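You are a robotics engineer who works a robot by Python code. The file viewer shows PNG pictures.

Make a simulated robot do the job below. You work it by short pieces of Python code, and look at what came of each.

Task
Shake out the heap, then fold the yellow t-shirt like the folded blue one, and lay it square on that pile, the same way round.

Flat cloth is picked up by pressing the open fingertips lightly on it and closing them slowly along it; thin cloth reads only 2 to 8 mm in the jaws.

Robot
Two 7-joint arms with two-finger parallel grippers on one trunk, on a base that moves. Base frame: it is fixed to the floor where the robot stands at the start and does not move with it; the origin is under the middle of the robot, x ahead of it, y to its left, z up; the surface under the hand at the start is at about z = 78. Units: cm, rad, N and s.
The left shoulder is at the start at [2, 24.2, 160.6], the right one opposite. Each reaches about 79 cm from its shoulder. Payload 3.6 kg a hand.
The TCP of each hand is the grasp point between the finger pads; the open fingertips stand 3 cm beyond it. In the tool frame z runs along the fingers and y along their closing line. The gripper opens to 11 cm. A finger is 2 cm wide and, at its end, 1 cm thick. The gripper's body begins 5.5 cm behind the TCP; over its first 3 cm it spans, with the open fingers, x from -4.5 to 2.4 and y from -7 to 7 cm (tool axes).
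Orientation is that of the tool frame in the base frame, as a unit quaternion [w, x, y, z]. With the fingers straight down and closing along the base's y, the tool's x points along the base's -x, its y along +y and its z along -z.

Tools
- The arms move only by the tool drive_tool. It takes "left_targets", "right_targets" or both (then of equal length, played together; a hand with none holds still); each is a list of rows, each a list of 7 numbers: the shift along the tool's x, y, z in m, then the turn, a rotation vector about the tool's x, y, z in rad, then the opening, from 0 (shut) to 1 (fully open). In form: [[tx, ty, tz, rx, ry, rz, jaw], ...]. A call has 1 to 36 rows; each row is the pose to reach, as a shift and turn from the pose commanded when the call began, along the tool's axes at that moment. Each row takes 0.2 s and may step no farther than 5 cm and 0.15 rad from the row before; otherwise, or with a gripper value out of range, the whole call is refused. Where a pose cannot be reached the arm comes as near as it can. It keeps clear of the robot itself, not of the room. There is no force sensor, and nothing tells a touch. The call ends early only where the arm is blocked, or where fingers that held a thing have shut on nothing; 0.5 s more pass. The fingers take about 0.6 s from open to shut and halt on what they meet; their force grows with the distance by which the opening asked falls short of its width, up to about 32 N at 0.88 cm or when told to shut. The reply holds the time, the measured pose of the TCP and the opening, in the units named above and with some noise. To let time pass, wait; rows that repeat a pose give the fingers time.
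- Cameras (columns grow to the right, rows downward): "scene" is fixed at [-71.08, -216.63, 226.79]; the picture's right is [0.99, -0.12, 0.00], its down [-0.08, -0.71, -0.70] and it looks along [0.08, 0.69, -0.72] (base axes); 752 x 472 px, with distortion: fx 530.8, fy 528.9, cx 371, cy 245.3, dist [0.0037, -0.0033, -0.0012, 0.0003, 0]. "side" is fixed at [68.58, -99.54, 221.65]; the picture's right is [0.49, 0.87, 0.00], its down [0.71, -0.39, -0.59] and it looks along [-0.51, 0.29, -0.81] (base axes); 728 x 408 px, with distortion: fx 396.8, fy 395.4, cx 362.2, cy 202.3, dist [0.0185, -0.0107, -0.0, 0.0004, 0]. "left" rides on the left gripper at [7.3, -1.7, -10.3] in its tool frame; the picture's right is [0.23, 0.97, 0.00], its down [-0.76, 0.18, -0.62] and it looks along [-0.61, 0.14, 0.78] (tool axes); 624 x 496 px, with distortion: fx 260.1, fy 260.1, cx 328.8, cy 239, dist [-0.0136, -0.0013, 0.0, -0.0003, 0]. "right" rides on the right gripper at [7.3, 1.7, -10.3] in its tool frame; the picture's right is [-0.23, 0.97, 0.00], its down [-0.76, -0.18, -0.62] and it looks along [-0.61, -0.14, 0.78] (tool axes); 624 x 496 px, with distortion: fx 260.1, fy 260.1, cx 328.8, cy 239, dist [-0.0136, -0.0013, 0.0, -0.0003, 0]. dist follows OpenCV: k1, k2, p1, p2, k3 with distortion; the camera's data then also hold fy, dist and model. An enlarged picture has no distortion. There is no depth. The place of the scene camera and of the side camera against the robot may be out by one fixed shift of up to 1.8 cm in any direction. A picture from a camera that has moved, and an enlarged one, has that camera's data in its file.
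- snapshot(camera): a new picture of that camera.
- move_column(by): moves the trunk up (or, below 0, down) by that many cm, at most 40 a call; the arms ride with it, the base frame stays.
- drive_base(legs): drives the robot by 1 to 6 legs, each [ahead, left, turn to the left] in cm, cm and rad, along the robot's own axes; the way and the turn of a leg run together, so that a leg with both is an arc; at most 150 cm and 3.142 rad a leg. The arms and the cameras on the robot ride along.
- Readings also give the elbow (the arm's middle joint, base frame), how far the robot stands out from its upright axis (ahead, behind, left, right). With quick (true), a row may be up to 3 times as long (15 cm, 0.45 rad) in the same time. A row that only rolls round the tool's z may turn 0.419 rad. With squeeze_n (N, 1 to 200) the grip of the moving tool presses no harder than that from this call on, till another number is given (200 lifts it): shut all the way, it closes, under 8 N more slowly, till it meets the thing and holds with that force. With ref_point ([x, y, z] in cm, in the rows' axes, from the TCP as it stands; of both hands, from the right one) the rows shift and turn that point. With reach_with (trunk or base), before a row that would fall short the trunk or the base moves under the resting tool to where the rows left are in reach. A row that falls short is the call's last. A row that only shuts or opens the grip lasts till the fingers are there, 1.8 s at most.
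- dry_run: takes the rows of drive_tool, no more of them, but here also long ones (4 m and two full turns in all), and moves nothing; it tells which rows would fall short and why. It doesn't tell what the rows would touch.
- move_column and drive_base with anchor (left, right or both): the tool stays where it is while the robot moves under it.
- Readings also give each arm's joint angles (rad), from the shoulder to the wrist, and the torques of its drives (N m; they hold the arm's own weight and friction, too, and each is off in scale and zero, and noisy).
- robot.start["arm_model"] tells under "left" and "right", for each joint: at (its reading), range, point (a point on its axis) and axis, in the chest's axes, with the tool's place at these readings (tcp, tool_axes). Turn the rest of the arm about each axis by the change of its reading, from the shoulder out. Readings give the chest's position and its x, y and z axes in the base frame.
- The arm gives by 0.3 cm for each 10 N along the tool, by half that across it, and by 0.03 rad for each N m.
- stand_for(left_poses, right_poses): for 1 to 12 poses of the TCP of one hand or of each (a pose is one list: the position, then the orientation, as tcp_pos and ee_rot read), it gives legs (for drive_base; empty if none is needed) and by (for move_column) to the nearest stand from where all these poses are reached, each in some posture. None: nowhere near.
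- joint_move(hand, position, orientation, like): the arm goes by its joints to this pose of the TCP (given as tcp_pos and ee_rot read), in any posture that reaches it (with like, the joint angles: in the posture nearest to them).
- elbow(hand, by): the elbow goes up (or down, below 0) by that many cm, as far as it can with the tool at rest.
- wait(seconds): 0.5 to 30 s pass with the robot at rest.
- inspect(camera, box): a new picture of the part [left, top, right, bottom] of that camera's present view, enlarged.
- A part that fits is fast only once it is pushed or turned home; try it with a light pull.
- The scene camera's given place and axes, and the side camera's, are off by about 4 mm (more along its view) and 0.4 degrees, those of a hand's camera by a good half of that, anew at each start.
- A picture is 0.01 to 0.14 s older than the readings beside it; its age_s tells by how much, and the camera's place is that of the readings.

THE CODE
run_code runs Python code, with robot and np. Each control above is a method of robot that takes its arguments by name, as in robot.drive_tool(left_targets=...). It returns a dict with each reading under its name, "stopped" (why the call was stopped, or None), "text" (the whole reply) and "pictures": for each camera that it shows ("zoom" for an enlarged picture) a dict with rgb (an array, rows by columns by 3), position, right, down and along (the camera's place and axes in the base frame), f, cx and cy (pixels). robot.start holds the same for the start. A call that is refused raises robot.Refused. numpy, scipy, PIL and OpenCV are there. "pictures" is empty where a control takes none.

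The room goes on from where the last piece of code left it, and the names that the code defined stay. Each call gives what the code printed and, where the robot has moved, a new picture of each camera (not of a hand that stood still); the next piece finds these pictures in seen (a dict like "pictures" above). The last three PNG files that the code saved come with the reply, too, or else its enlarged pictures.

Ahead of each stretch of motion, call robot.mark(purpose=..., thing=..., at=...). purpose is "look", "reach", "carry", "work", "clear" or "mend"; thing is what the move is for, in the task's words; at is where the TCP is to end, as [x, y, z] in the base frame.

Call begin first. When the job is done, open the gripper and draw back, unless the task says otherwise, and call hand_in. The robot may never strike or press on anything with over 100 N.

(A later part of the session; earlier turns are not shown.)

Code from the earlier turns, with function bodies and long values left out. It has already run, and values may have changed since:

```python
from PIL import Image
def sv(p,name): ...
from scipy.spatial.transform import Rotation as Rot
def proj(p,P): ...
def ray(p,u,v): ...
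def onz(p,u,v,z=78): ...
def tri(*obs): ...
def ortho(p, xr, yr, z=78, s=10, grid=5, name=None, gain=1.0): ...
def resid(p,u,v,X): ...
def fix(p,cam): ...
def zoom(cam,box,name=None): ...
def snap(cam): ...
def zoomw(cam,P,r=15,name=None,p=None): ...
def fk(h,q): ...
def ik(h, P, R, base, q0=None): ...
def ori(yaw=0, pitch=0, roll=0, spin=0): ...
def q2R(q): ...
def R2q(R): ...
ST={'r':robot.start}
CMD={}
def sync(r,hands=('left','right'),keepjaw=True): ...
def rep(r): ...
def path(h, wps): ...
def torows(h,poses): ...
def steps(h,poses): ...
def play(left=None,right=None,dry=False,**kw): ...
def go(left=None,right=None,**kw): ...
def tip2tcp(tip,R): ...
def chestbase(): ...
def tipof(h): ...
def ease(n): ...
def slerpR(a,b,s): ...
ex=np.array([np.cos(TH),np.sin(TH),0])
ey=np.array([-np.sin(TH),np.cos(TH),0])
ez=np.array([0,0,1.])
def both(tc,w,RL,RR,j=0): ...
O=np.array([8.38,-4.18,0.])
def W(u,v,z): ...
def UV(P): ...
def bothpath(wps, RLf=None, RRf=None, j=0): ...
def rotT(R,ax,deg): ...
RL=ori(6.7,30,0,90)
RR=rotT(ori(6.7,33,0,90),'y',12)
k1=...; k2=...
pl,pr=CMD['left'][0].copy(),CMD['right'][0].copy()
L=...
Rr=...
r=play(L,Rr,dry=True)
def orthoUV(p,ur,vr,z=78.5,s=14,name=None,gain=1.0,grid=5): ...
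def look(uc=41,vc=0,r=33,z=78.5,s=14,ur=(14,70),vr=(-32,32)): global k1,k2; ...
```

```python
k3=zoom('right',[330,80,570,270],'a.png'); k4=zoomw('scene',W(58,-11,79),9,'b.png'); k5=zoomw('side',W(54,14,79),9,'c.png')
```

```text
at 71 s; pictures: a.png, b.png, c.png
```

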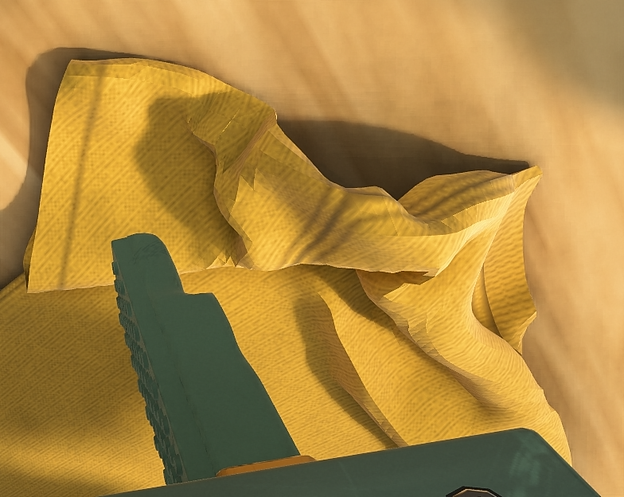

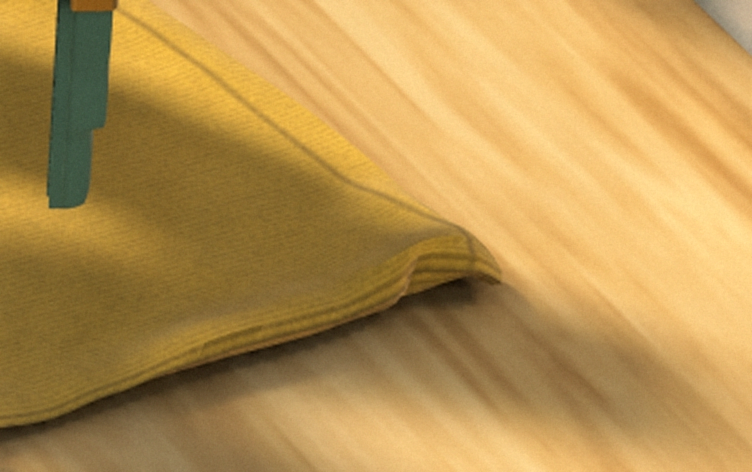

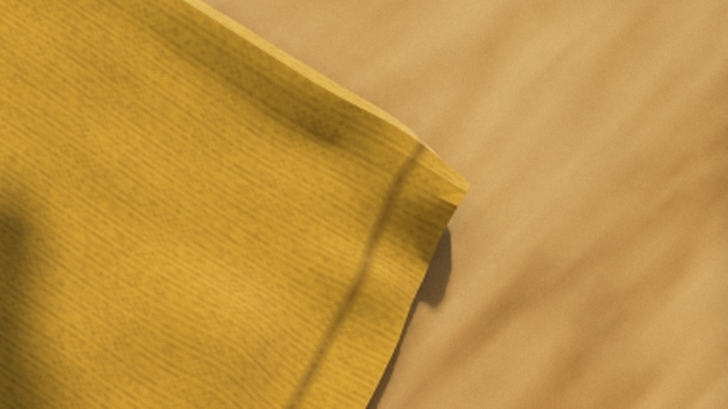

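```python
ps_=snap('side'); pc_=snap('scene')
X,e=tri((ps_,321,125),(pc_,336,186)); print('island corner',X,UV(X),e)
print('island floor',UV(onz(ps_,318,220,0)),UV(onz(ps_,150,315,0)))
print('side table legs',UV(onz(ps_,453,160,0)),UV(onz(ps_,400,112,0)))
print('hemL',UV(onz(k5,467,188,79)),UV(onz(k5,370,405,78.5)))
print('hemR',UV(onz(k4,500,280,78.6)),UV(onz(k4,400,187,78.6)),UV(onz(k4,170,375,78.6)))
a=orthoUV(k2,(14,70),(-32,32),78.5,14,'a.png')
print('edge',UV(onz(ps_,357,359,78)),UV(onz(ps_,583,186,78)))
```

```text
island corner [-66.42 -47.02  89.95] [-79.29 -33.82  89.95] [0.79, 0.79]
island floor [-88.18 -39.72   0.  ] [ -88.95 -151.96    0.  ]
side table legs [-74.88  71.02   0.  ] [-139.75   72.61    0.  ]
hemL [55.31 16.84 79.  ] [57.45  9.56 78.5 ]
hemR [ 60.89 -13.71  78.6 ] [60.56 -8.23 78.6 ] [ 47.95 -16.01  78.6 ]
edge [ 16.96 -81.38  78.  ] [15.12 47.34 78.  ]
at 71 s; pictures: a.png
```

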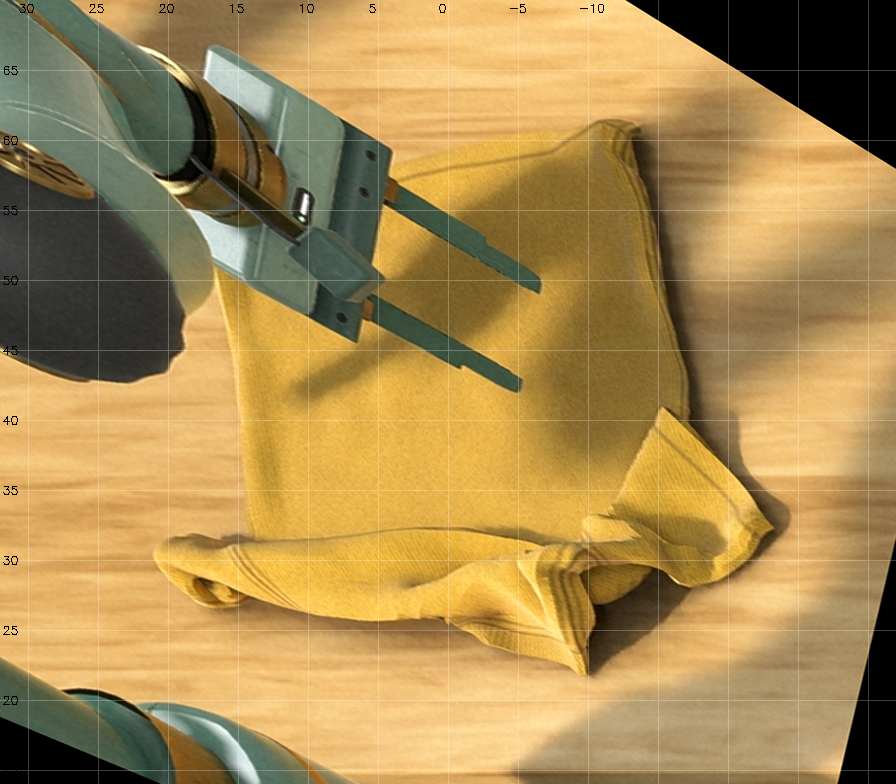

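```python
RL=ori(16,4,-6,90); RR=ori(16,4,6,90)
gL=W(54.6,15.0,78.4); gR=W(59.7,-11.5,78.4)
robot.mark(purpose='reach',thing='yellow t-shirt, its hem corners',at=tip2tcp(gR,RR).round(1).tolist())
RL0=ori(16,16,-6,90); RR0=ori(16,18,6,90)
L=path('left',[(10,tip2tcp(gL+31*ez-1.5*ex,RL0),RL0,0.33)])
Rr=path('right',[(10,tip2tcp(gR+31*ez-1.5*ex,RR0),RR0,0.33)])
r=play(L,Rr,dry=True)
if 'every row' in r['text']:
    play(L,Rr)
    r=robot.move_column(by=-26.5); rep(r); sync(r); print(UV(r['chest position']),r['chest axes'])
    L=path('left',[(4,tip2tcp(gL+1.2*ez,RL),RL,0.33),(2,tip2tcp(gL,RL),RL,0.33)])
    Rr=path('right',[(4,tip2tcp(gR+1.2*ez,RR),RR,0.33),(2,tip2tcp(gR,RR),RR,0.33)])
    r=play(L,Rr,dry=True)
    kL=zoom('left',[200,70,460,277],'a.png'); kR=zoom('right',[200,70,460,277],'b.png')
    a=orthoUV(snap('left'),(48,64),(7,23),78.5,30,grid=2); b=orthoUV(snap('right'),(52,68),(-20,-4),78.5,30,grid=2)
    Image.fromarray(np.hstack([a,b])).save('c.png')
```

```text
{'left': (np.float64(2.8), 0.071), 'right': (np.float64(3.26), 0.067)} 10
every row is in reach
t 73.2 stopped None
  left [58.43, 16.93, 112.25] z-axis [ 0.29 -0.02 -0.96] open 3.63 q [0.48, -0.03, -0.23, 1.43, 0.7, -1.96, 2.62] elb [24.91, 20.61, 123.8]
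  right [66.59, -9.45, 112.26] z-axis [ 0.26  0.18 -0.95] open 3.59 q [0.82, 0.21, -0.78, 1.12, 1.1, -1.57, -0.7] elb [37.89, -29.49, 130.39]
  base [8.38, -4.18, 0.111] chest [8.8, -4.02, 150.14]
t 77.0 stopped None
  left [58.48, 16.99, 85.77] z-axis [ 0.29 -0.02 -0.96] open 3.63 q [0.47, -0.04, -0.22, 1.61, 0.72, -2.06, 2.67] elb [25.36, 20.38, 95.29]
  right [66.66, -9.4, 85.74] z-axis [ 0.26  0.18 -0.95] open 3.59 q [0.83, 0.29, -0.79, 1.34, 1.13, -1.67, -0.56] elb [39.58, -31.6, 101.89]
  base [8.38, -4.18, 0.111] chest [12.48, -3.57, 123.59]
[  4.14   0.13 123.59] [[0.9875, 0.1157, -0.1072], [-0.1164, 0.9932, 0.0], [0.1065, 0.0125, 0.9942]]
{'left': (np.float64(1.22), 0.053), 'right': (np.float64(1.25), 0.06)} 6
every row is in reach
at 77 s; pictures: scene, right, left, side, a.png, b.png, c.png
```

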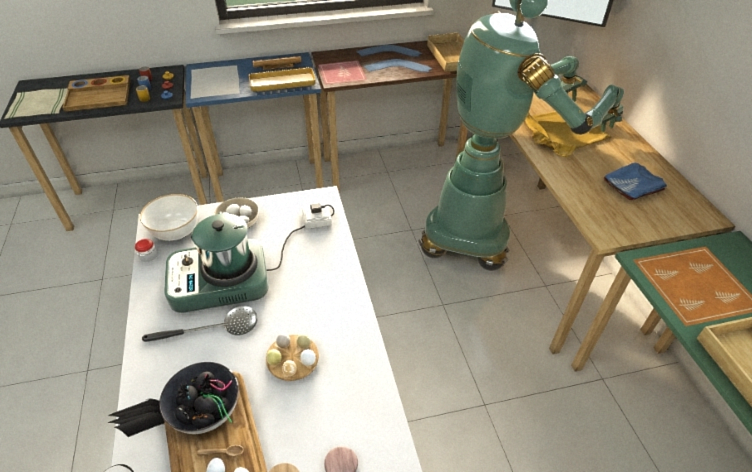

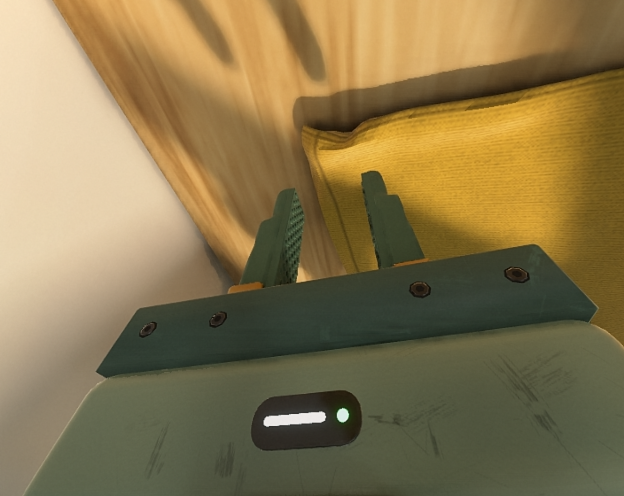

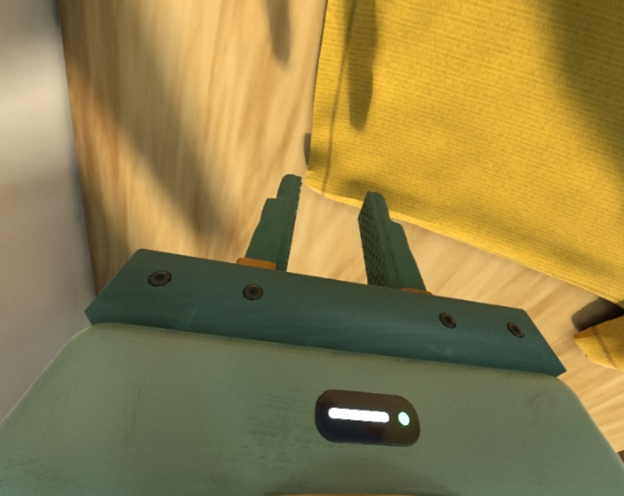

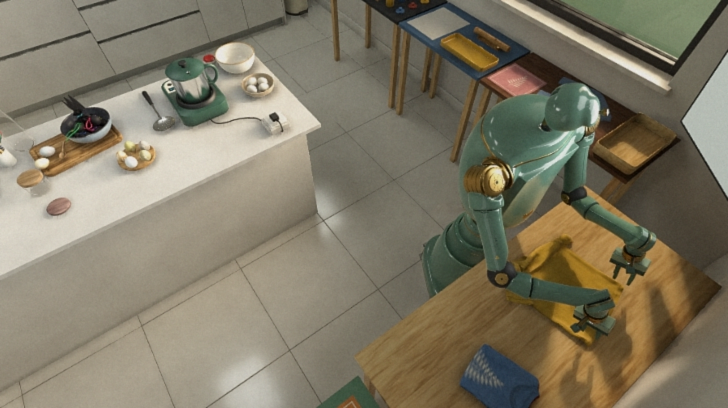

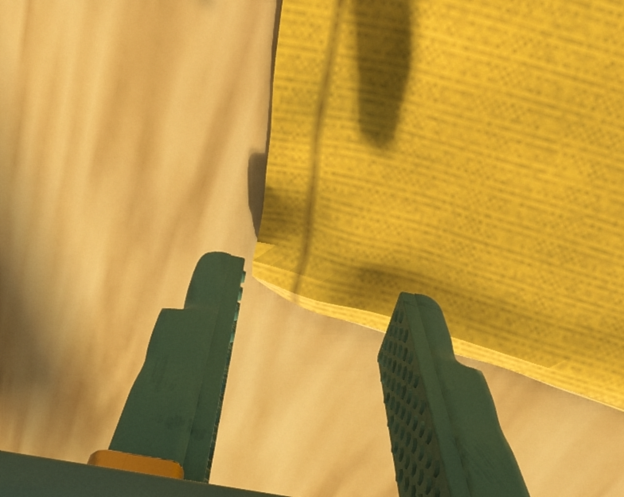

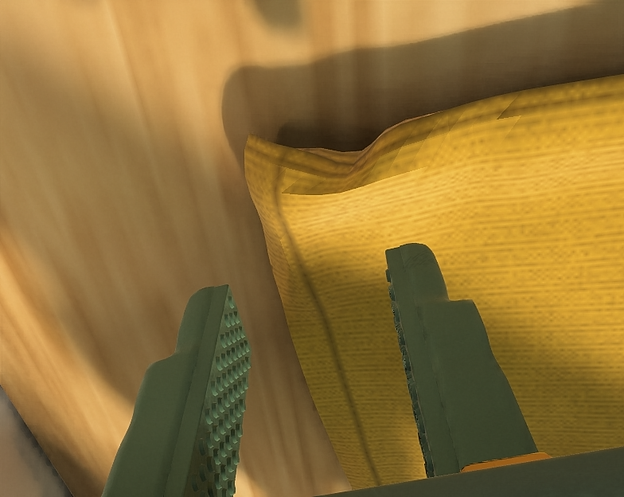

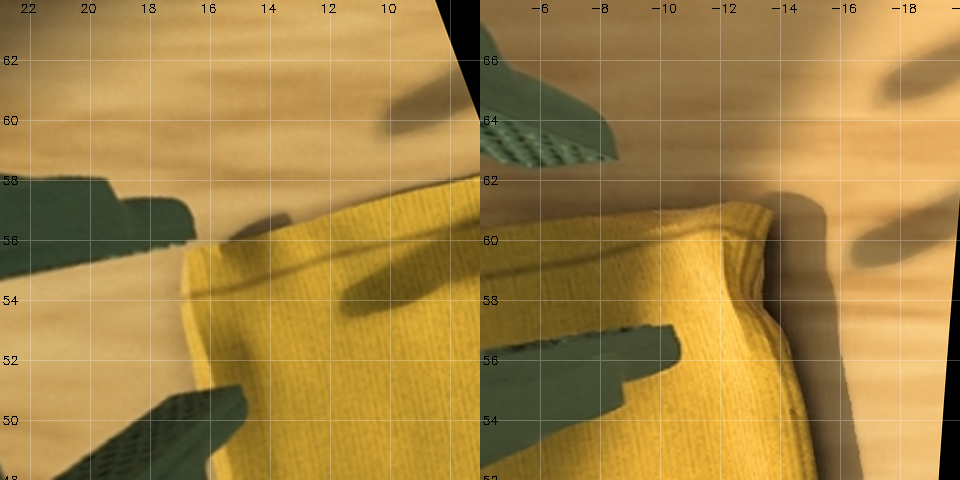

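```python
gL=W(54.9,14.7,78.3); gR=W(59.9,-11.6,78.3)
L=path('left',[(4,tip2tcp(gL+1.2*ez,RL),RL,0.35),(3,tip2tcp(gL,RL),RL,0.35)])
Rr=path('right',[(4,tip2tcp(gR+1.2*ez,RR),RR,0.35),(3,tip2tcp(gR,RR),RR,0.35)])
r=play(L,Rr)
def mtip(h,r=None):
    r=r or ST['r']; return UV(np.array(r[h+'_tcp_pos'])+3*q2R(r[h+'_ee_rot'])[:,2])
print(mtip('left'),mtip('right'))
kL=zoom('left',[230,110,430,270],'a.png'); kR=zoom('right',[230,110,430,270],'b.png')
```

```text
t 78.6 stopped None
  left [60.94, 17.11, 81.74] z-axis [ 0.09 -0.08 -0.99] open 3.92 q [0.65, -0.06, -0.16, 1.2, 0.78, -2.02, 2.6] elb [30.4, 20.39, 98.3]
  right [69.01, -9.01, 81.41] z-axis [ 0.04  0.12 -0.99] open 3.89 q [1.02, 0.07, -0.8, 0.71, 1.21, -1.62, -0.84] elb [43.11, -24.39, 106.01]
  base [8.38, -4.18, 0.111] chest [12.38, -3.59, 123.61]
[54.94 14.72 78.76] [ 59.82 -11.54  78.43]
at 79 s; pictures: scene, right, left, side, a.png, b.png
```

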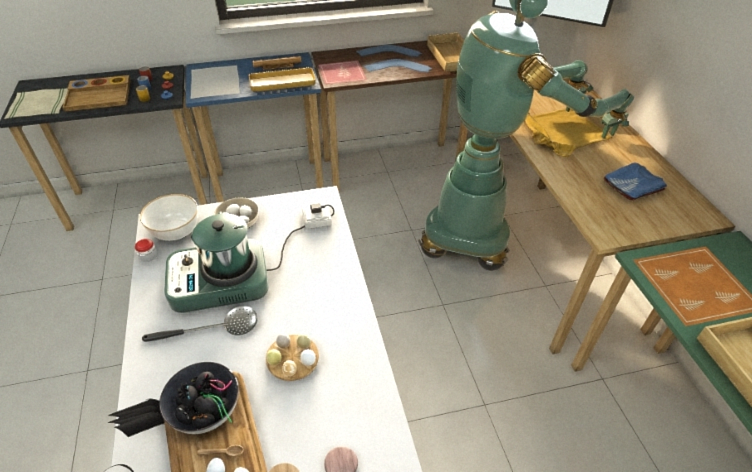

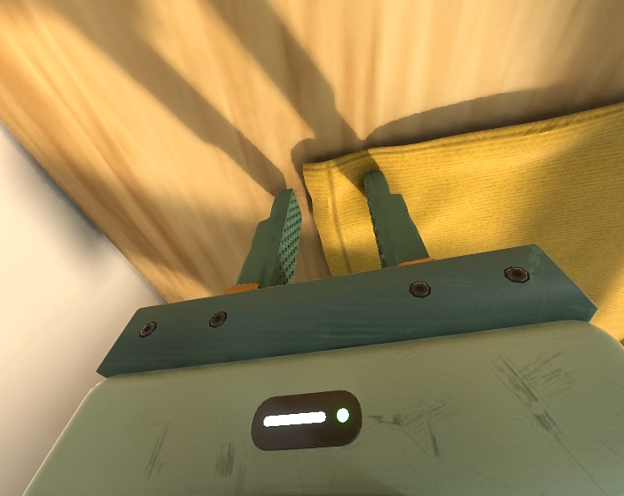

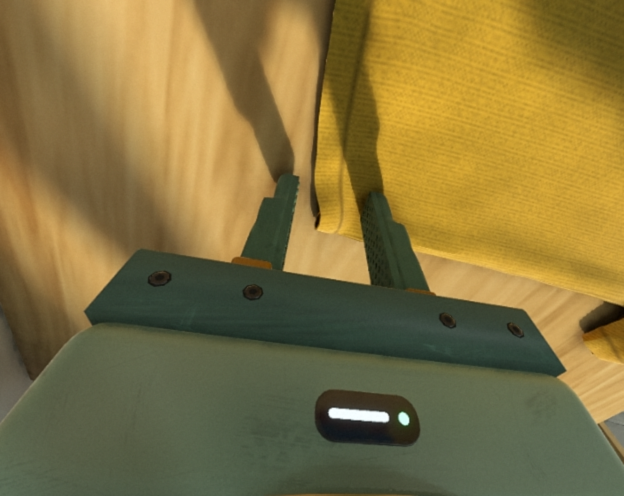

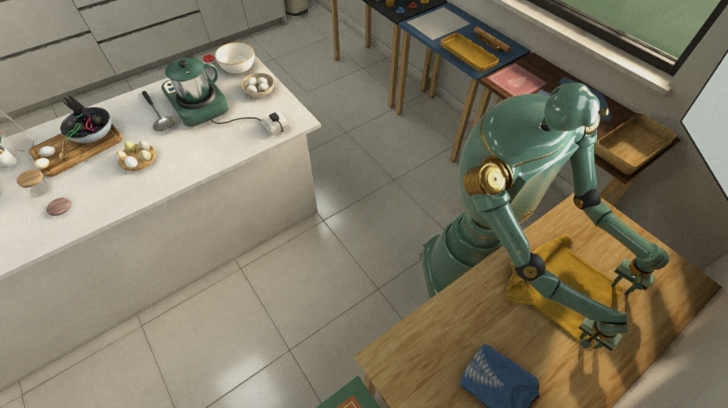

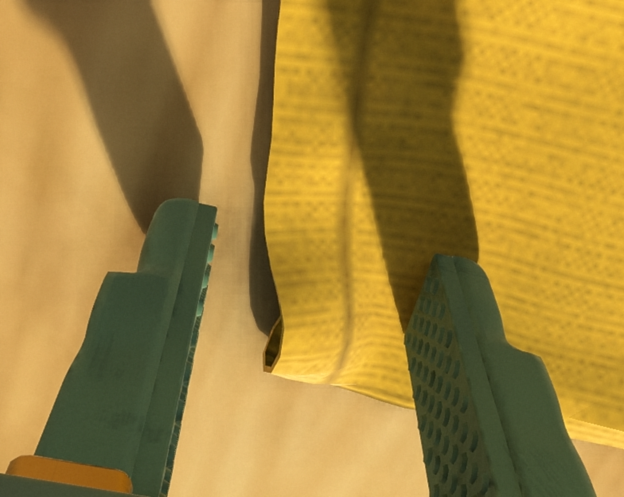

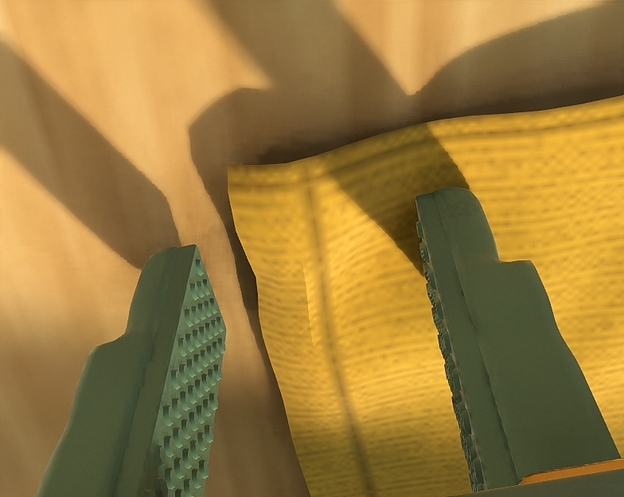

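```python
L=path('left',[(6,tip2tcp(gL+0.25*ez+0.5*ex,RL),RL,0.0),(1,None,None,0)])
Rr=path('right',[(6,tip2tcp(gR+0.0*ez+0.5*ex,RR),RR,0.0),(1,None,None,0)])
r=play(L,Rr); print(mtip('left'),mtip('right'))
kL=zoom('left',[230,110,430,270],'a.png'); kR=zoom('right',[230,110,430,270],'b.png')
```

```text
t 80.5 stopped None
  left [61.4, 17.12, 81.68] z-axis [ 0.09 -0.08 -0.99] open 0.26 q [0.67, -0.06, -0.17, 1.17, 0.78, -2.01, 2.59] elb [30.8, 20.41, 98.6]
  right [69.59, -9.02, 81.28] z-axis [ 0.04  0.12 -0.99] open 0.37 q [1.05, 0.04, -0.79, 0.63, 1.2, -1.59, -0.88] elb [43.49, -23.61, 106.82]
  base [8.39, -4.18, 0.111] chest [12.43, -3.59, 123.59]
[55.39 14.69 78.7 ] [ 60.38 -11.62  78.3 ]
at 81 s; pictures: scene, right, left, side, a.png, b.png
```

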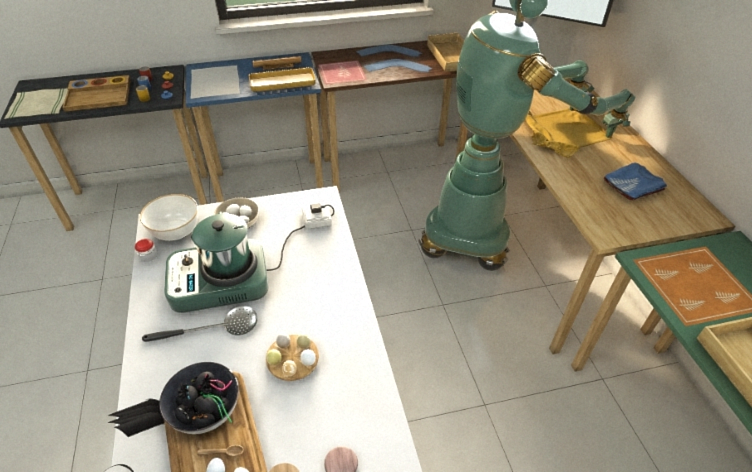

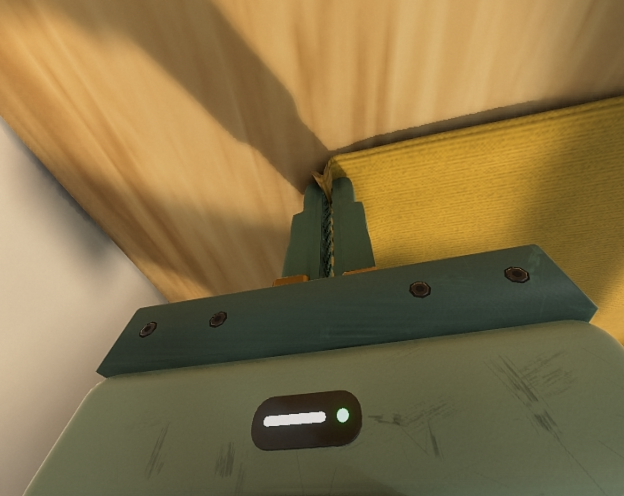

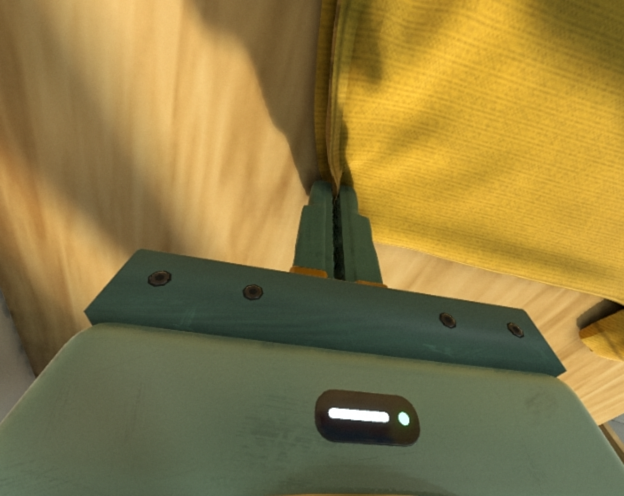

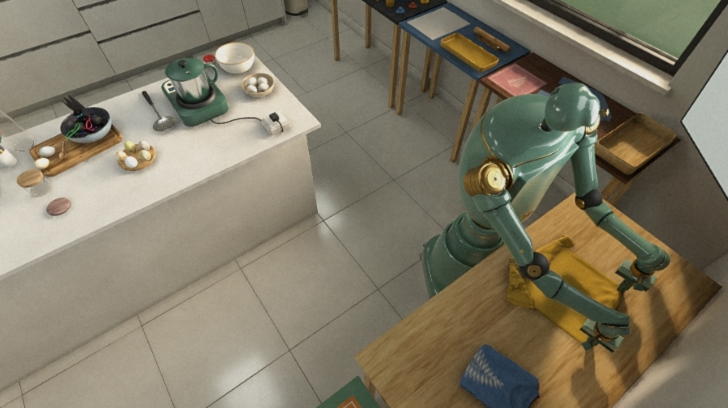

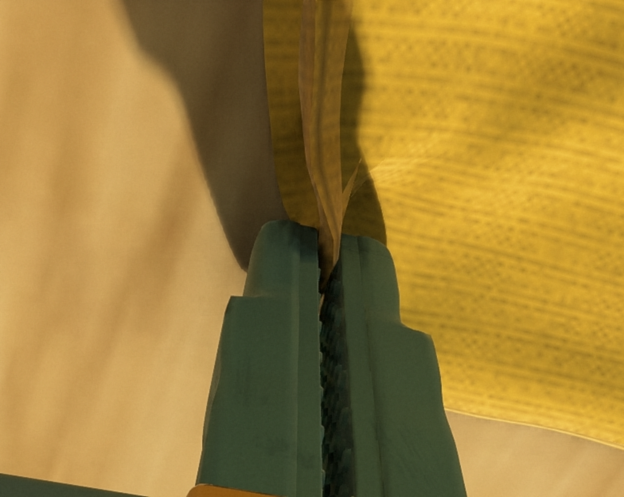

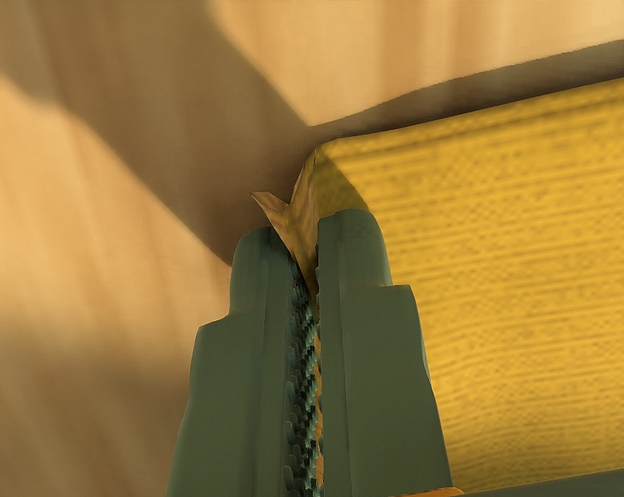

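```python
def test(left=None,right=None):
    kw={}
    if left: kw['left_targets']=torows('left',[[tip2tcp(W(*p),R),R,0] for p,R in left])
    if right: kw['right_targets']=torows('right',[[tip2tcp(W(*p),R),R,0] for p,R in right])
    print(robot.dry_run(**kw)['text'][:700])
for vc in (-6,-10,-14):
  for sp in (180,):
    print('vc',vc,'far left / near right')
    test(left=[((57,vc+16,85),ori(6.7,20,0,0)),((57,vc+14.5,78.5),ori(6.7,20,0,0)),((57,vc+9,85),ori(6.7,25,0,0)),((57,vc+3,80),ori(6.7,28,0,0))],
         right=[((32,vc+5,88),ori(6.7,0,20,150)),((27,vc+19.5,78.5),ori(6.7,0,5,165)),((27,vc+9,89),ori(6.7,0,5,170)),((27,vc-2,80),ori(6.7,0,25,175))])
```

```text
vc -6 far left / near right
every row is in reach
vc -10 far left / near right
every row is in reach
vc -14 far left / near right
every row is in reach
at 81 s; pictures: scene, side
```

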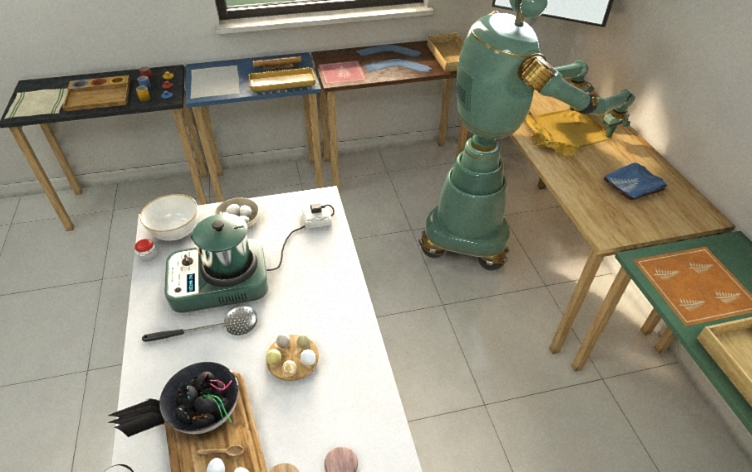

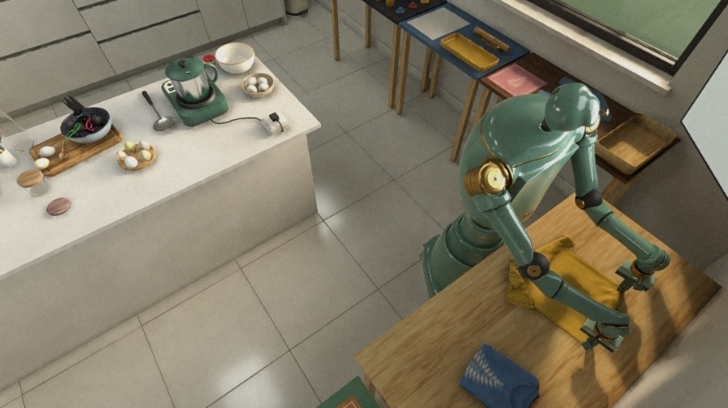

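```python
for vc in (0,-3):
    print('vc',vc,'far left / near right')
    test(left=[((57,vc+16,85),ori(6.7,20,0,0)),((57,vc+14.5,78.5),ori(6.7,20,0,0)),((57,vc+9,85),ori(6.7,20,0,0)),((57,vc+3,80),ori(6.7,22,20,0))],
         right=[((32,vc+5,88),ori(6.7,0,20,150)),((27,vc+19.5,78.5),ori(6.7,0,5,165)),((27,vc+9,89),ori(6.7,0,5,170)),((27,vc-2,80),ori(6.7,0,25,175))])
RLh=ori(6.7,28,-3,90); RRh=ori(6.7,28,3,90)
def twopath(wps,j=0):
    # wps: (n, (u,v,z) middle, width, angle deg, RL, RR)
    Lw=[];Rw=[]
    for n,c,w,ang,Ra,Rb in wps:
        d=Rot.from_euler('z',ang,degrees=True).apply(ey)*w/2
        Lw.append((n,tip2tcp(W(*c)+d,Ra),Ra,j)); Rw.append((n,tip2tcp(W(*c)-d,Rb),Rb,j))
    return path('left',Lw),path('right',Rw)
L,Rr=twopath([(3,(57.3,1.5,82),26.8,10.5,RL,RR),(10,(46,-1.5,94),26.8,0,RLh,RRh)])
r=play(L,Rr,dry=True)
```

```text
vc 0 far left / near right
every row is in reach
vc -3 far left / near right
every row is in reach
{'left': (np.float64(2.03), 0.044), 'right': (np.float64(2.7), 0.046)} 13
every row is in reach
at 81 s; pictures: scene, side
```

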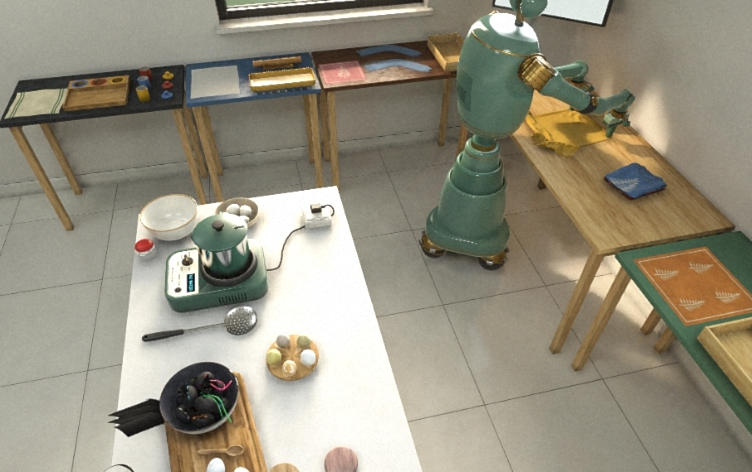

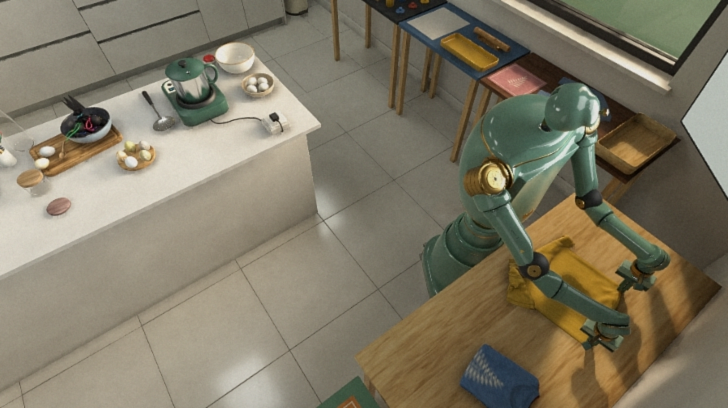

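```python
robot.mark(purpose='work',thing='yellow t-shirt: shake it out by the hem',at=Rr[-1][0].round(1).tolist())
play(L,Rr)
k1=zoomw('side',W(42,0,86),34,'a.png'); k2=zoomw('scene',W(42,0,86),34,'b.png')
```

```text
t 83.6 stopped None
  left [51.25, 13.01, 96.57] z-axis [ 0.47  0.01 -0.88] open 0.26 q [0.32, -0.14, -0.32, 2.17, 0.81, -2.5, 2.81] elb [21.31, 16.59, 93.81]
  right [54.34, -13.91, 96.59] z-axis [ 0.46  0.1  -0.88] open 0.37 q [0.66, 0.55, -0.78, 2.22, 1.28, -2.24, 0.22] elb [35.2, -39.81, 100.91]
  base [8.38, -4.18, 0.111] chest [12.5, -3.59, 123.55]
at 84 s; pictures: scene, right, left, side, a.png, b.png
```

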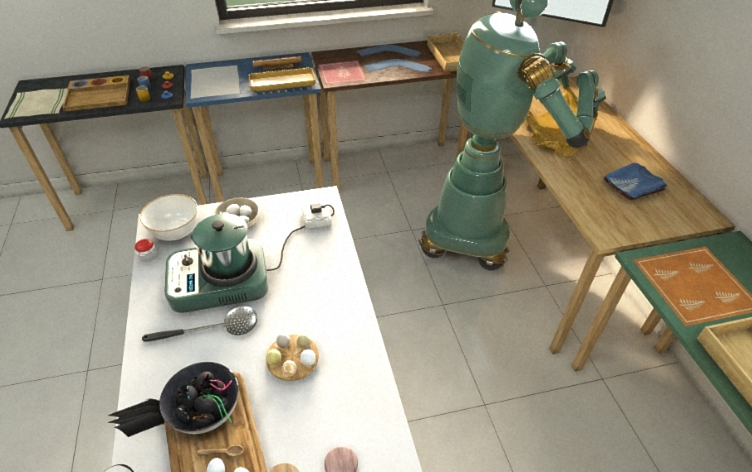

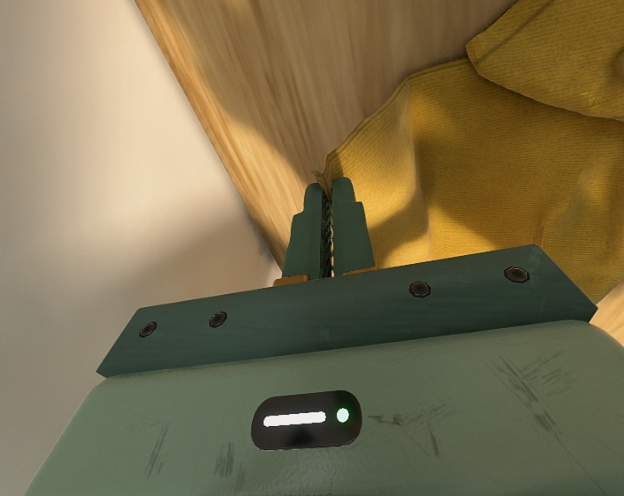

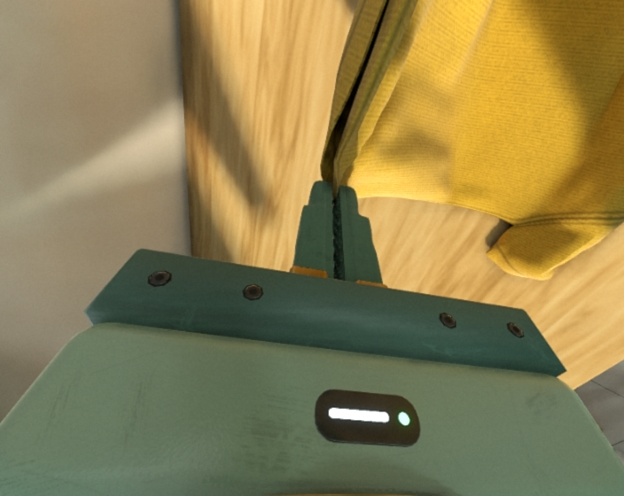

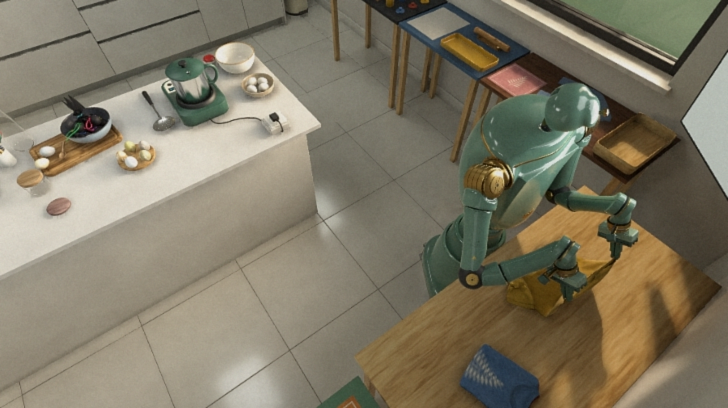

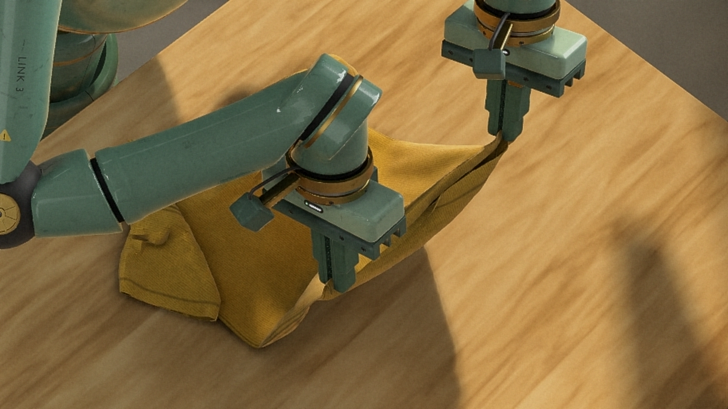

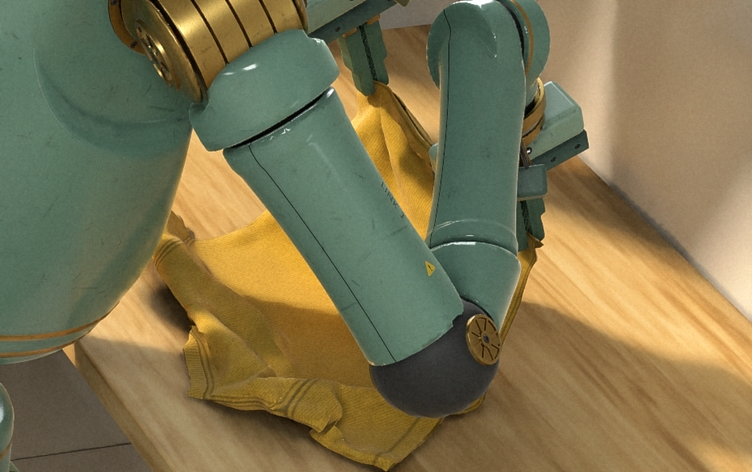

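```python
r=robot.move_column(by=37); rep(r); sync(r)
print(mtip('left'),mtip('right'))
z0=131.0
seq=[(49,0,34),(45,-11,22),(51,0,36),(45,-11,22),(51,0,36),(45,-11,22),(51,0,36),(46,-6,26),(47,-4,28),(47,-4,28)]
L,Rr=twopath([(1,(u,-1.5,z0+dz),27.3,0,ori(6.7,p,-3,90),ori(6.7,p,3,90)) for u,dz,p in seq])
r=play(L,Rr,dry=True)
k1=zoomw('side',W(46,0,108),34,'a.png'); k2=zoomw('scene',W(46,0,108),40,'b.png')
```

```text
t 89.5 stopped None
  left [51.34, 12.99, 133.54] z-axis [ 0.47  0.   -0.88] open 0.26 q [0.3, -0.13, -0.29, 2.03, 0.76, -2.38, 2.72] elb [20.2, 16.71, 132.02]
  right [54.35, -13.94, 133.44] z-axis [ 0.47  0.1  -0.88] open 0.37 q [0.85, 0.66, -1.07, 2.07, 1.26, -1.94, 0.21] elb [35.81, -42.38, 144.21]
  base [8.39, -4.18, 0.111] chest [8.71, -4.05, 160.5]
[ 46.08  11.88 130.9 ] [ 45.95 -14.93 130.81]
{'left': (np.float64(11.92), 0.244), 'right': (np.float64(11.92), 0.244)} 10
every row is in reach
at 90 s; pictures: scene, right, left, side, a.png, b.png
```

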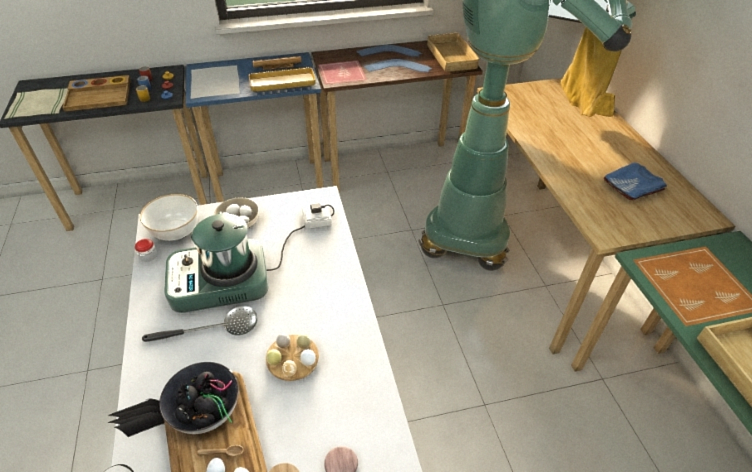

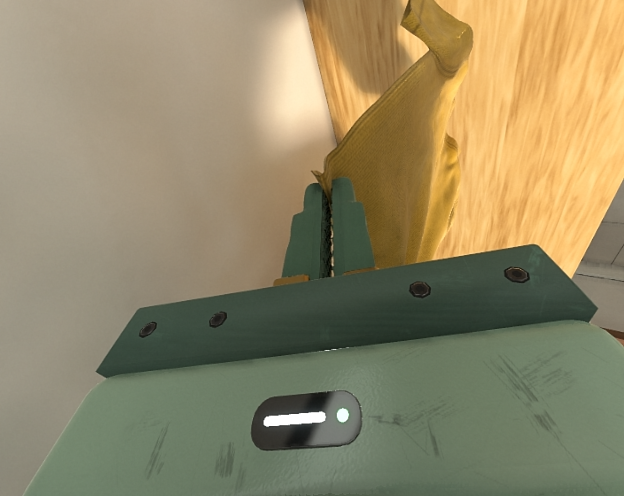

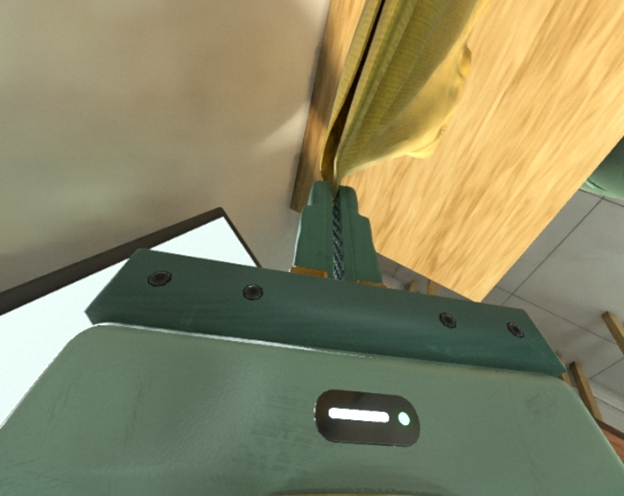

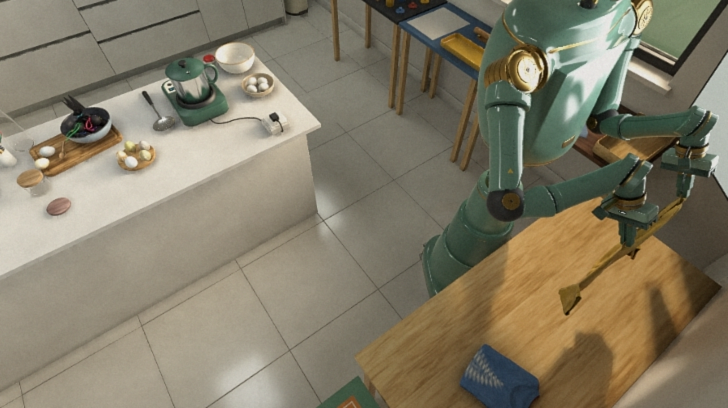

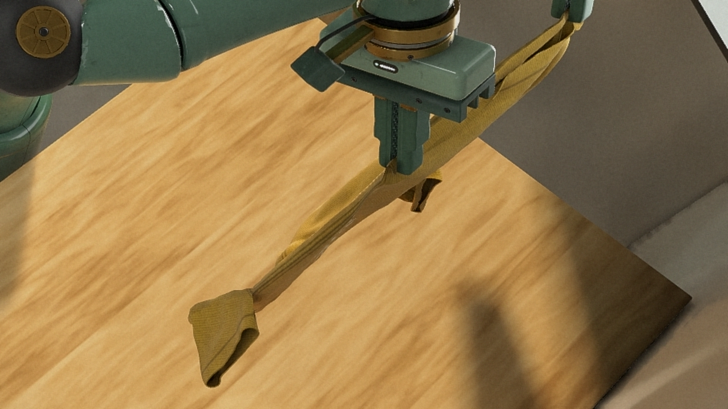

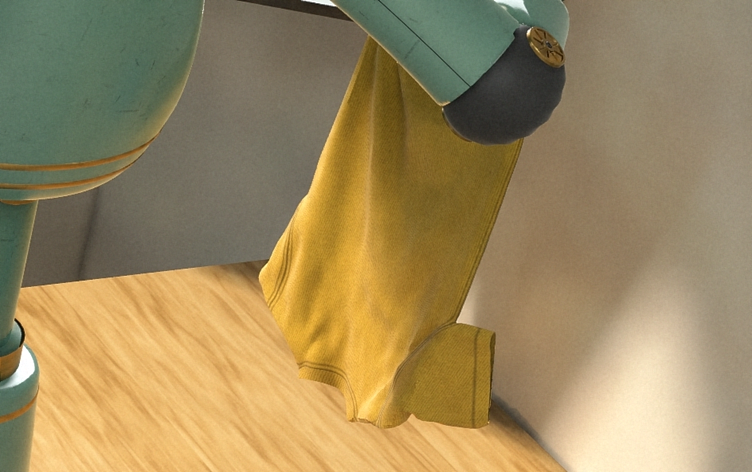

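```python
seq=[(49,0,34),(45,-9,22),(51,0,36),(45,-9,22),(51,0,36),(45,-9,22),(51,0,36),(46,-5,26),(47,-3,28),(47,-3,28)]
L,Rr=twopath([(1,(u,-1.5,z0+dz),27.3,0,ori(6.7,p,-3,90),ori(6.7,p,3,90)) for u,dz,p in seq])
r=play(L,Rr,quick=True)
k1=zoomw('side',W(46,0,104),34,'a.png'); k2=zoomw('scene',W(46,0,104),36,'b.png')
```

```text
t 92.3 stopped None
  left [52.22, 13.37, 130.64] z-axis [ 0.47  0.01 -0.88] open 0.26 q [0.29, -0.09, -0.3, 1.96, 0.69, -2.22, 2.64] elb [19.59, 18.0, 131.6]
  right [55.45, -14.0, 130.71] z-axis [ 0.45  0.1  -0.89] open 0.33 q [0.81, 0.65, -1.08, 1.98, 1.19, -1.84, 0.12] elb [35.3, -42.1, 143.29]
  base [8.39, -4.18, 0.111] chest [8.69, -4.04, 160.51]
at 93 s; pictures: scene, right, left, side, a.png, b.png
```

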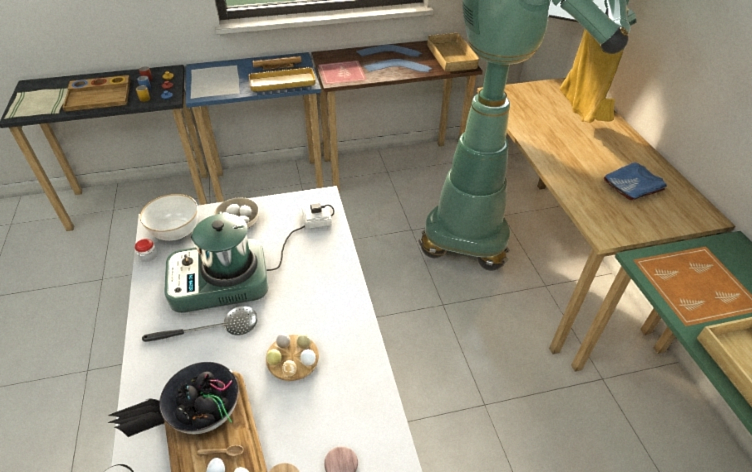

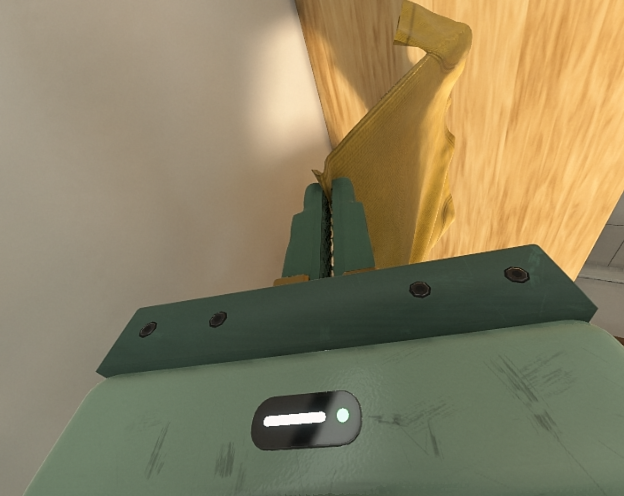

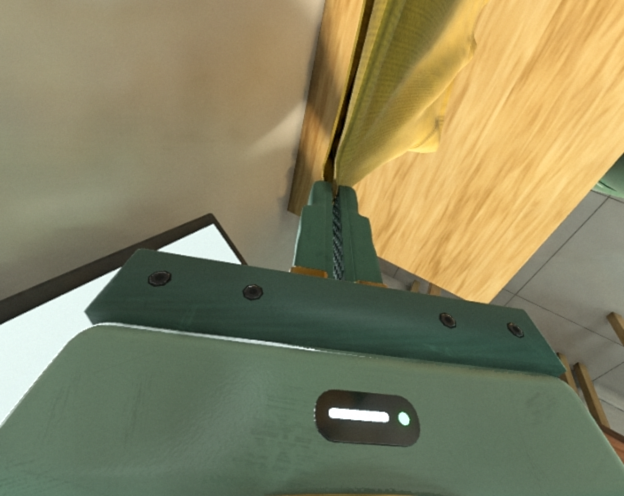

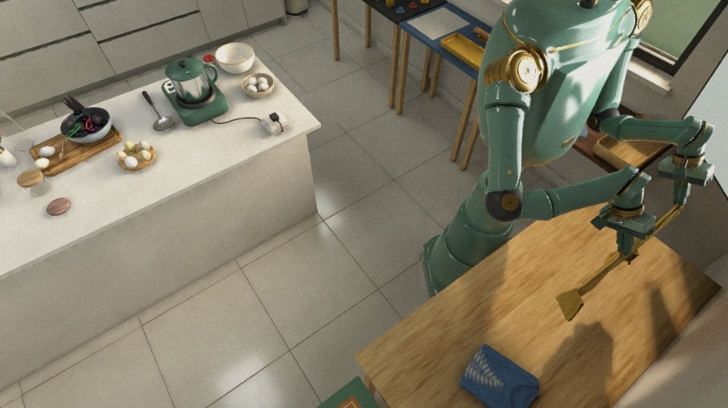

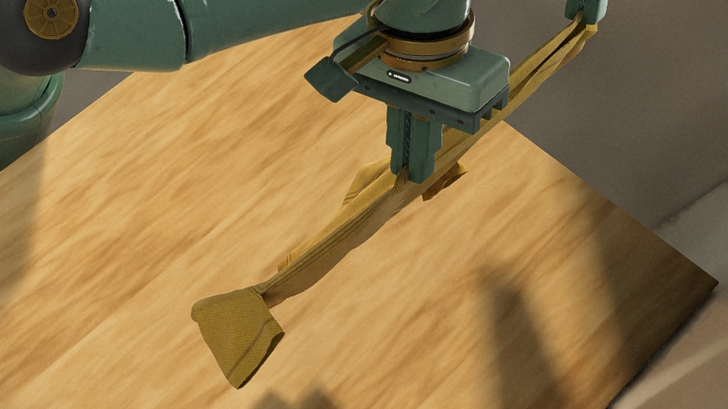

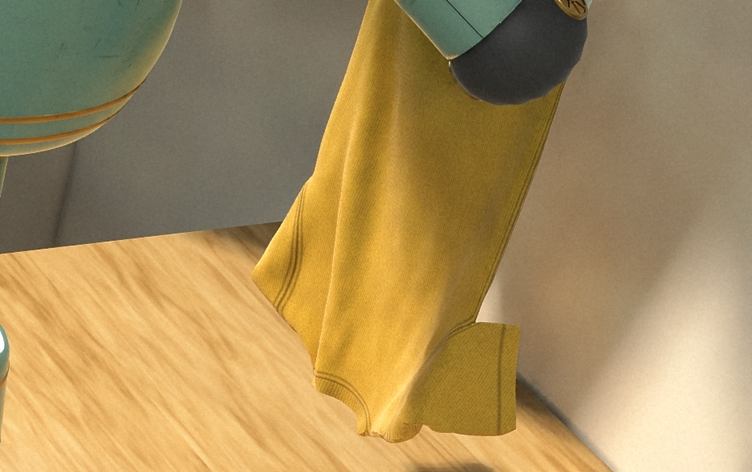

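```python
for nm,a,b in [('R cuff under',(283,333),(519,325)),('R cuff top',(238,388),(515,432)),('R armpit',(262,290),(477,320)),('R shoulder',(194,312),(420,432)),('L fold low',(345,200),(252,275)),('L armpit',(400,165),(312,178))]:
    X,e=tri((k1,*a),(k2,*b)); print(nm,UV(X),e)
for z in (88,92,96,100): print(z,UV(onz(k1,467,170,z)),UV(onz(k1,425,198,z)))
k3=zoomw('side',W(47,12,94),14,'a.png'); k4=zoom('left',[380,20,520,170],'b.png'); k5=zoom('right',[370,0,500,130],'c.png')
```

```text
R cuff under [ 49.7  -18.98 104.56] [0.02, 0.02]
R cuff top [ 50.98 -21.4   95.01] [0.47, 0.47]
R armpit [ 45.89 -17.6  105.06] [0.33, 0.33]
R shoulder [ 43.17 -18.12  94.33] [0.66, 0.66]
L fold low [43.3  11.19 92.25] [1.89, 1.89]
L armpit [ 44.83   8.79 104.22] [1.41, 1.41]
88 [50.17 27.94 88.  ] [49.41 20.47 88.  ]
92 [50.11 24.06 92.  ] [49.37 16.82 92.  ]
96 [50.05 20.19 96.  ] [49.33 13.17 96.  ]
100 [ 49.99  16.31 100.  ] [ 49.29   9.51 100.  ]
at 95 s; pictures: a.png, b.png, c.png
```

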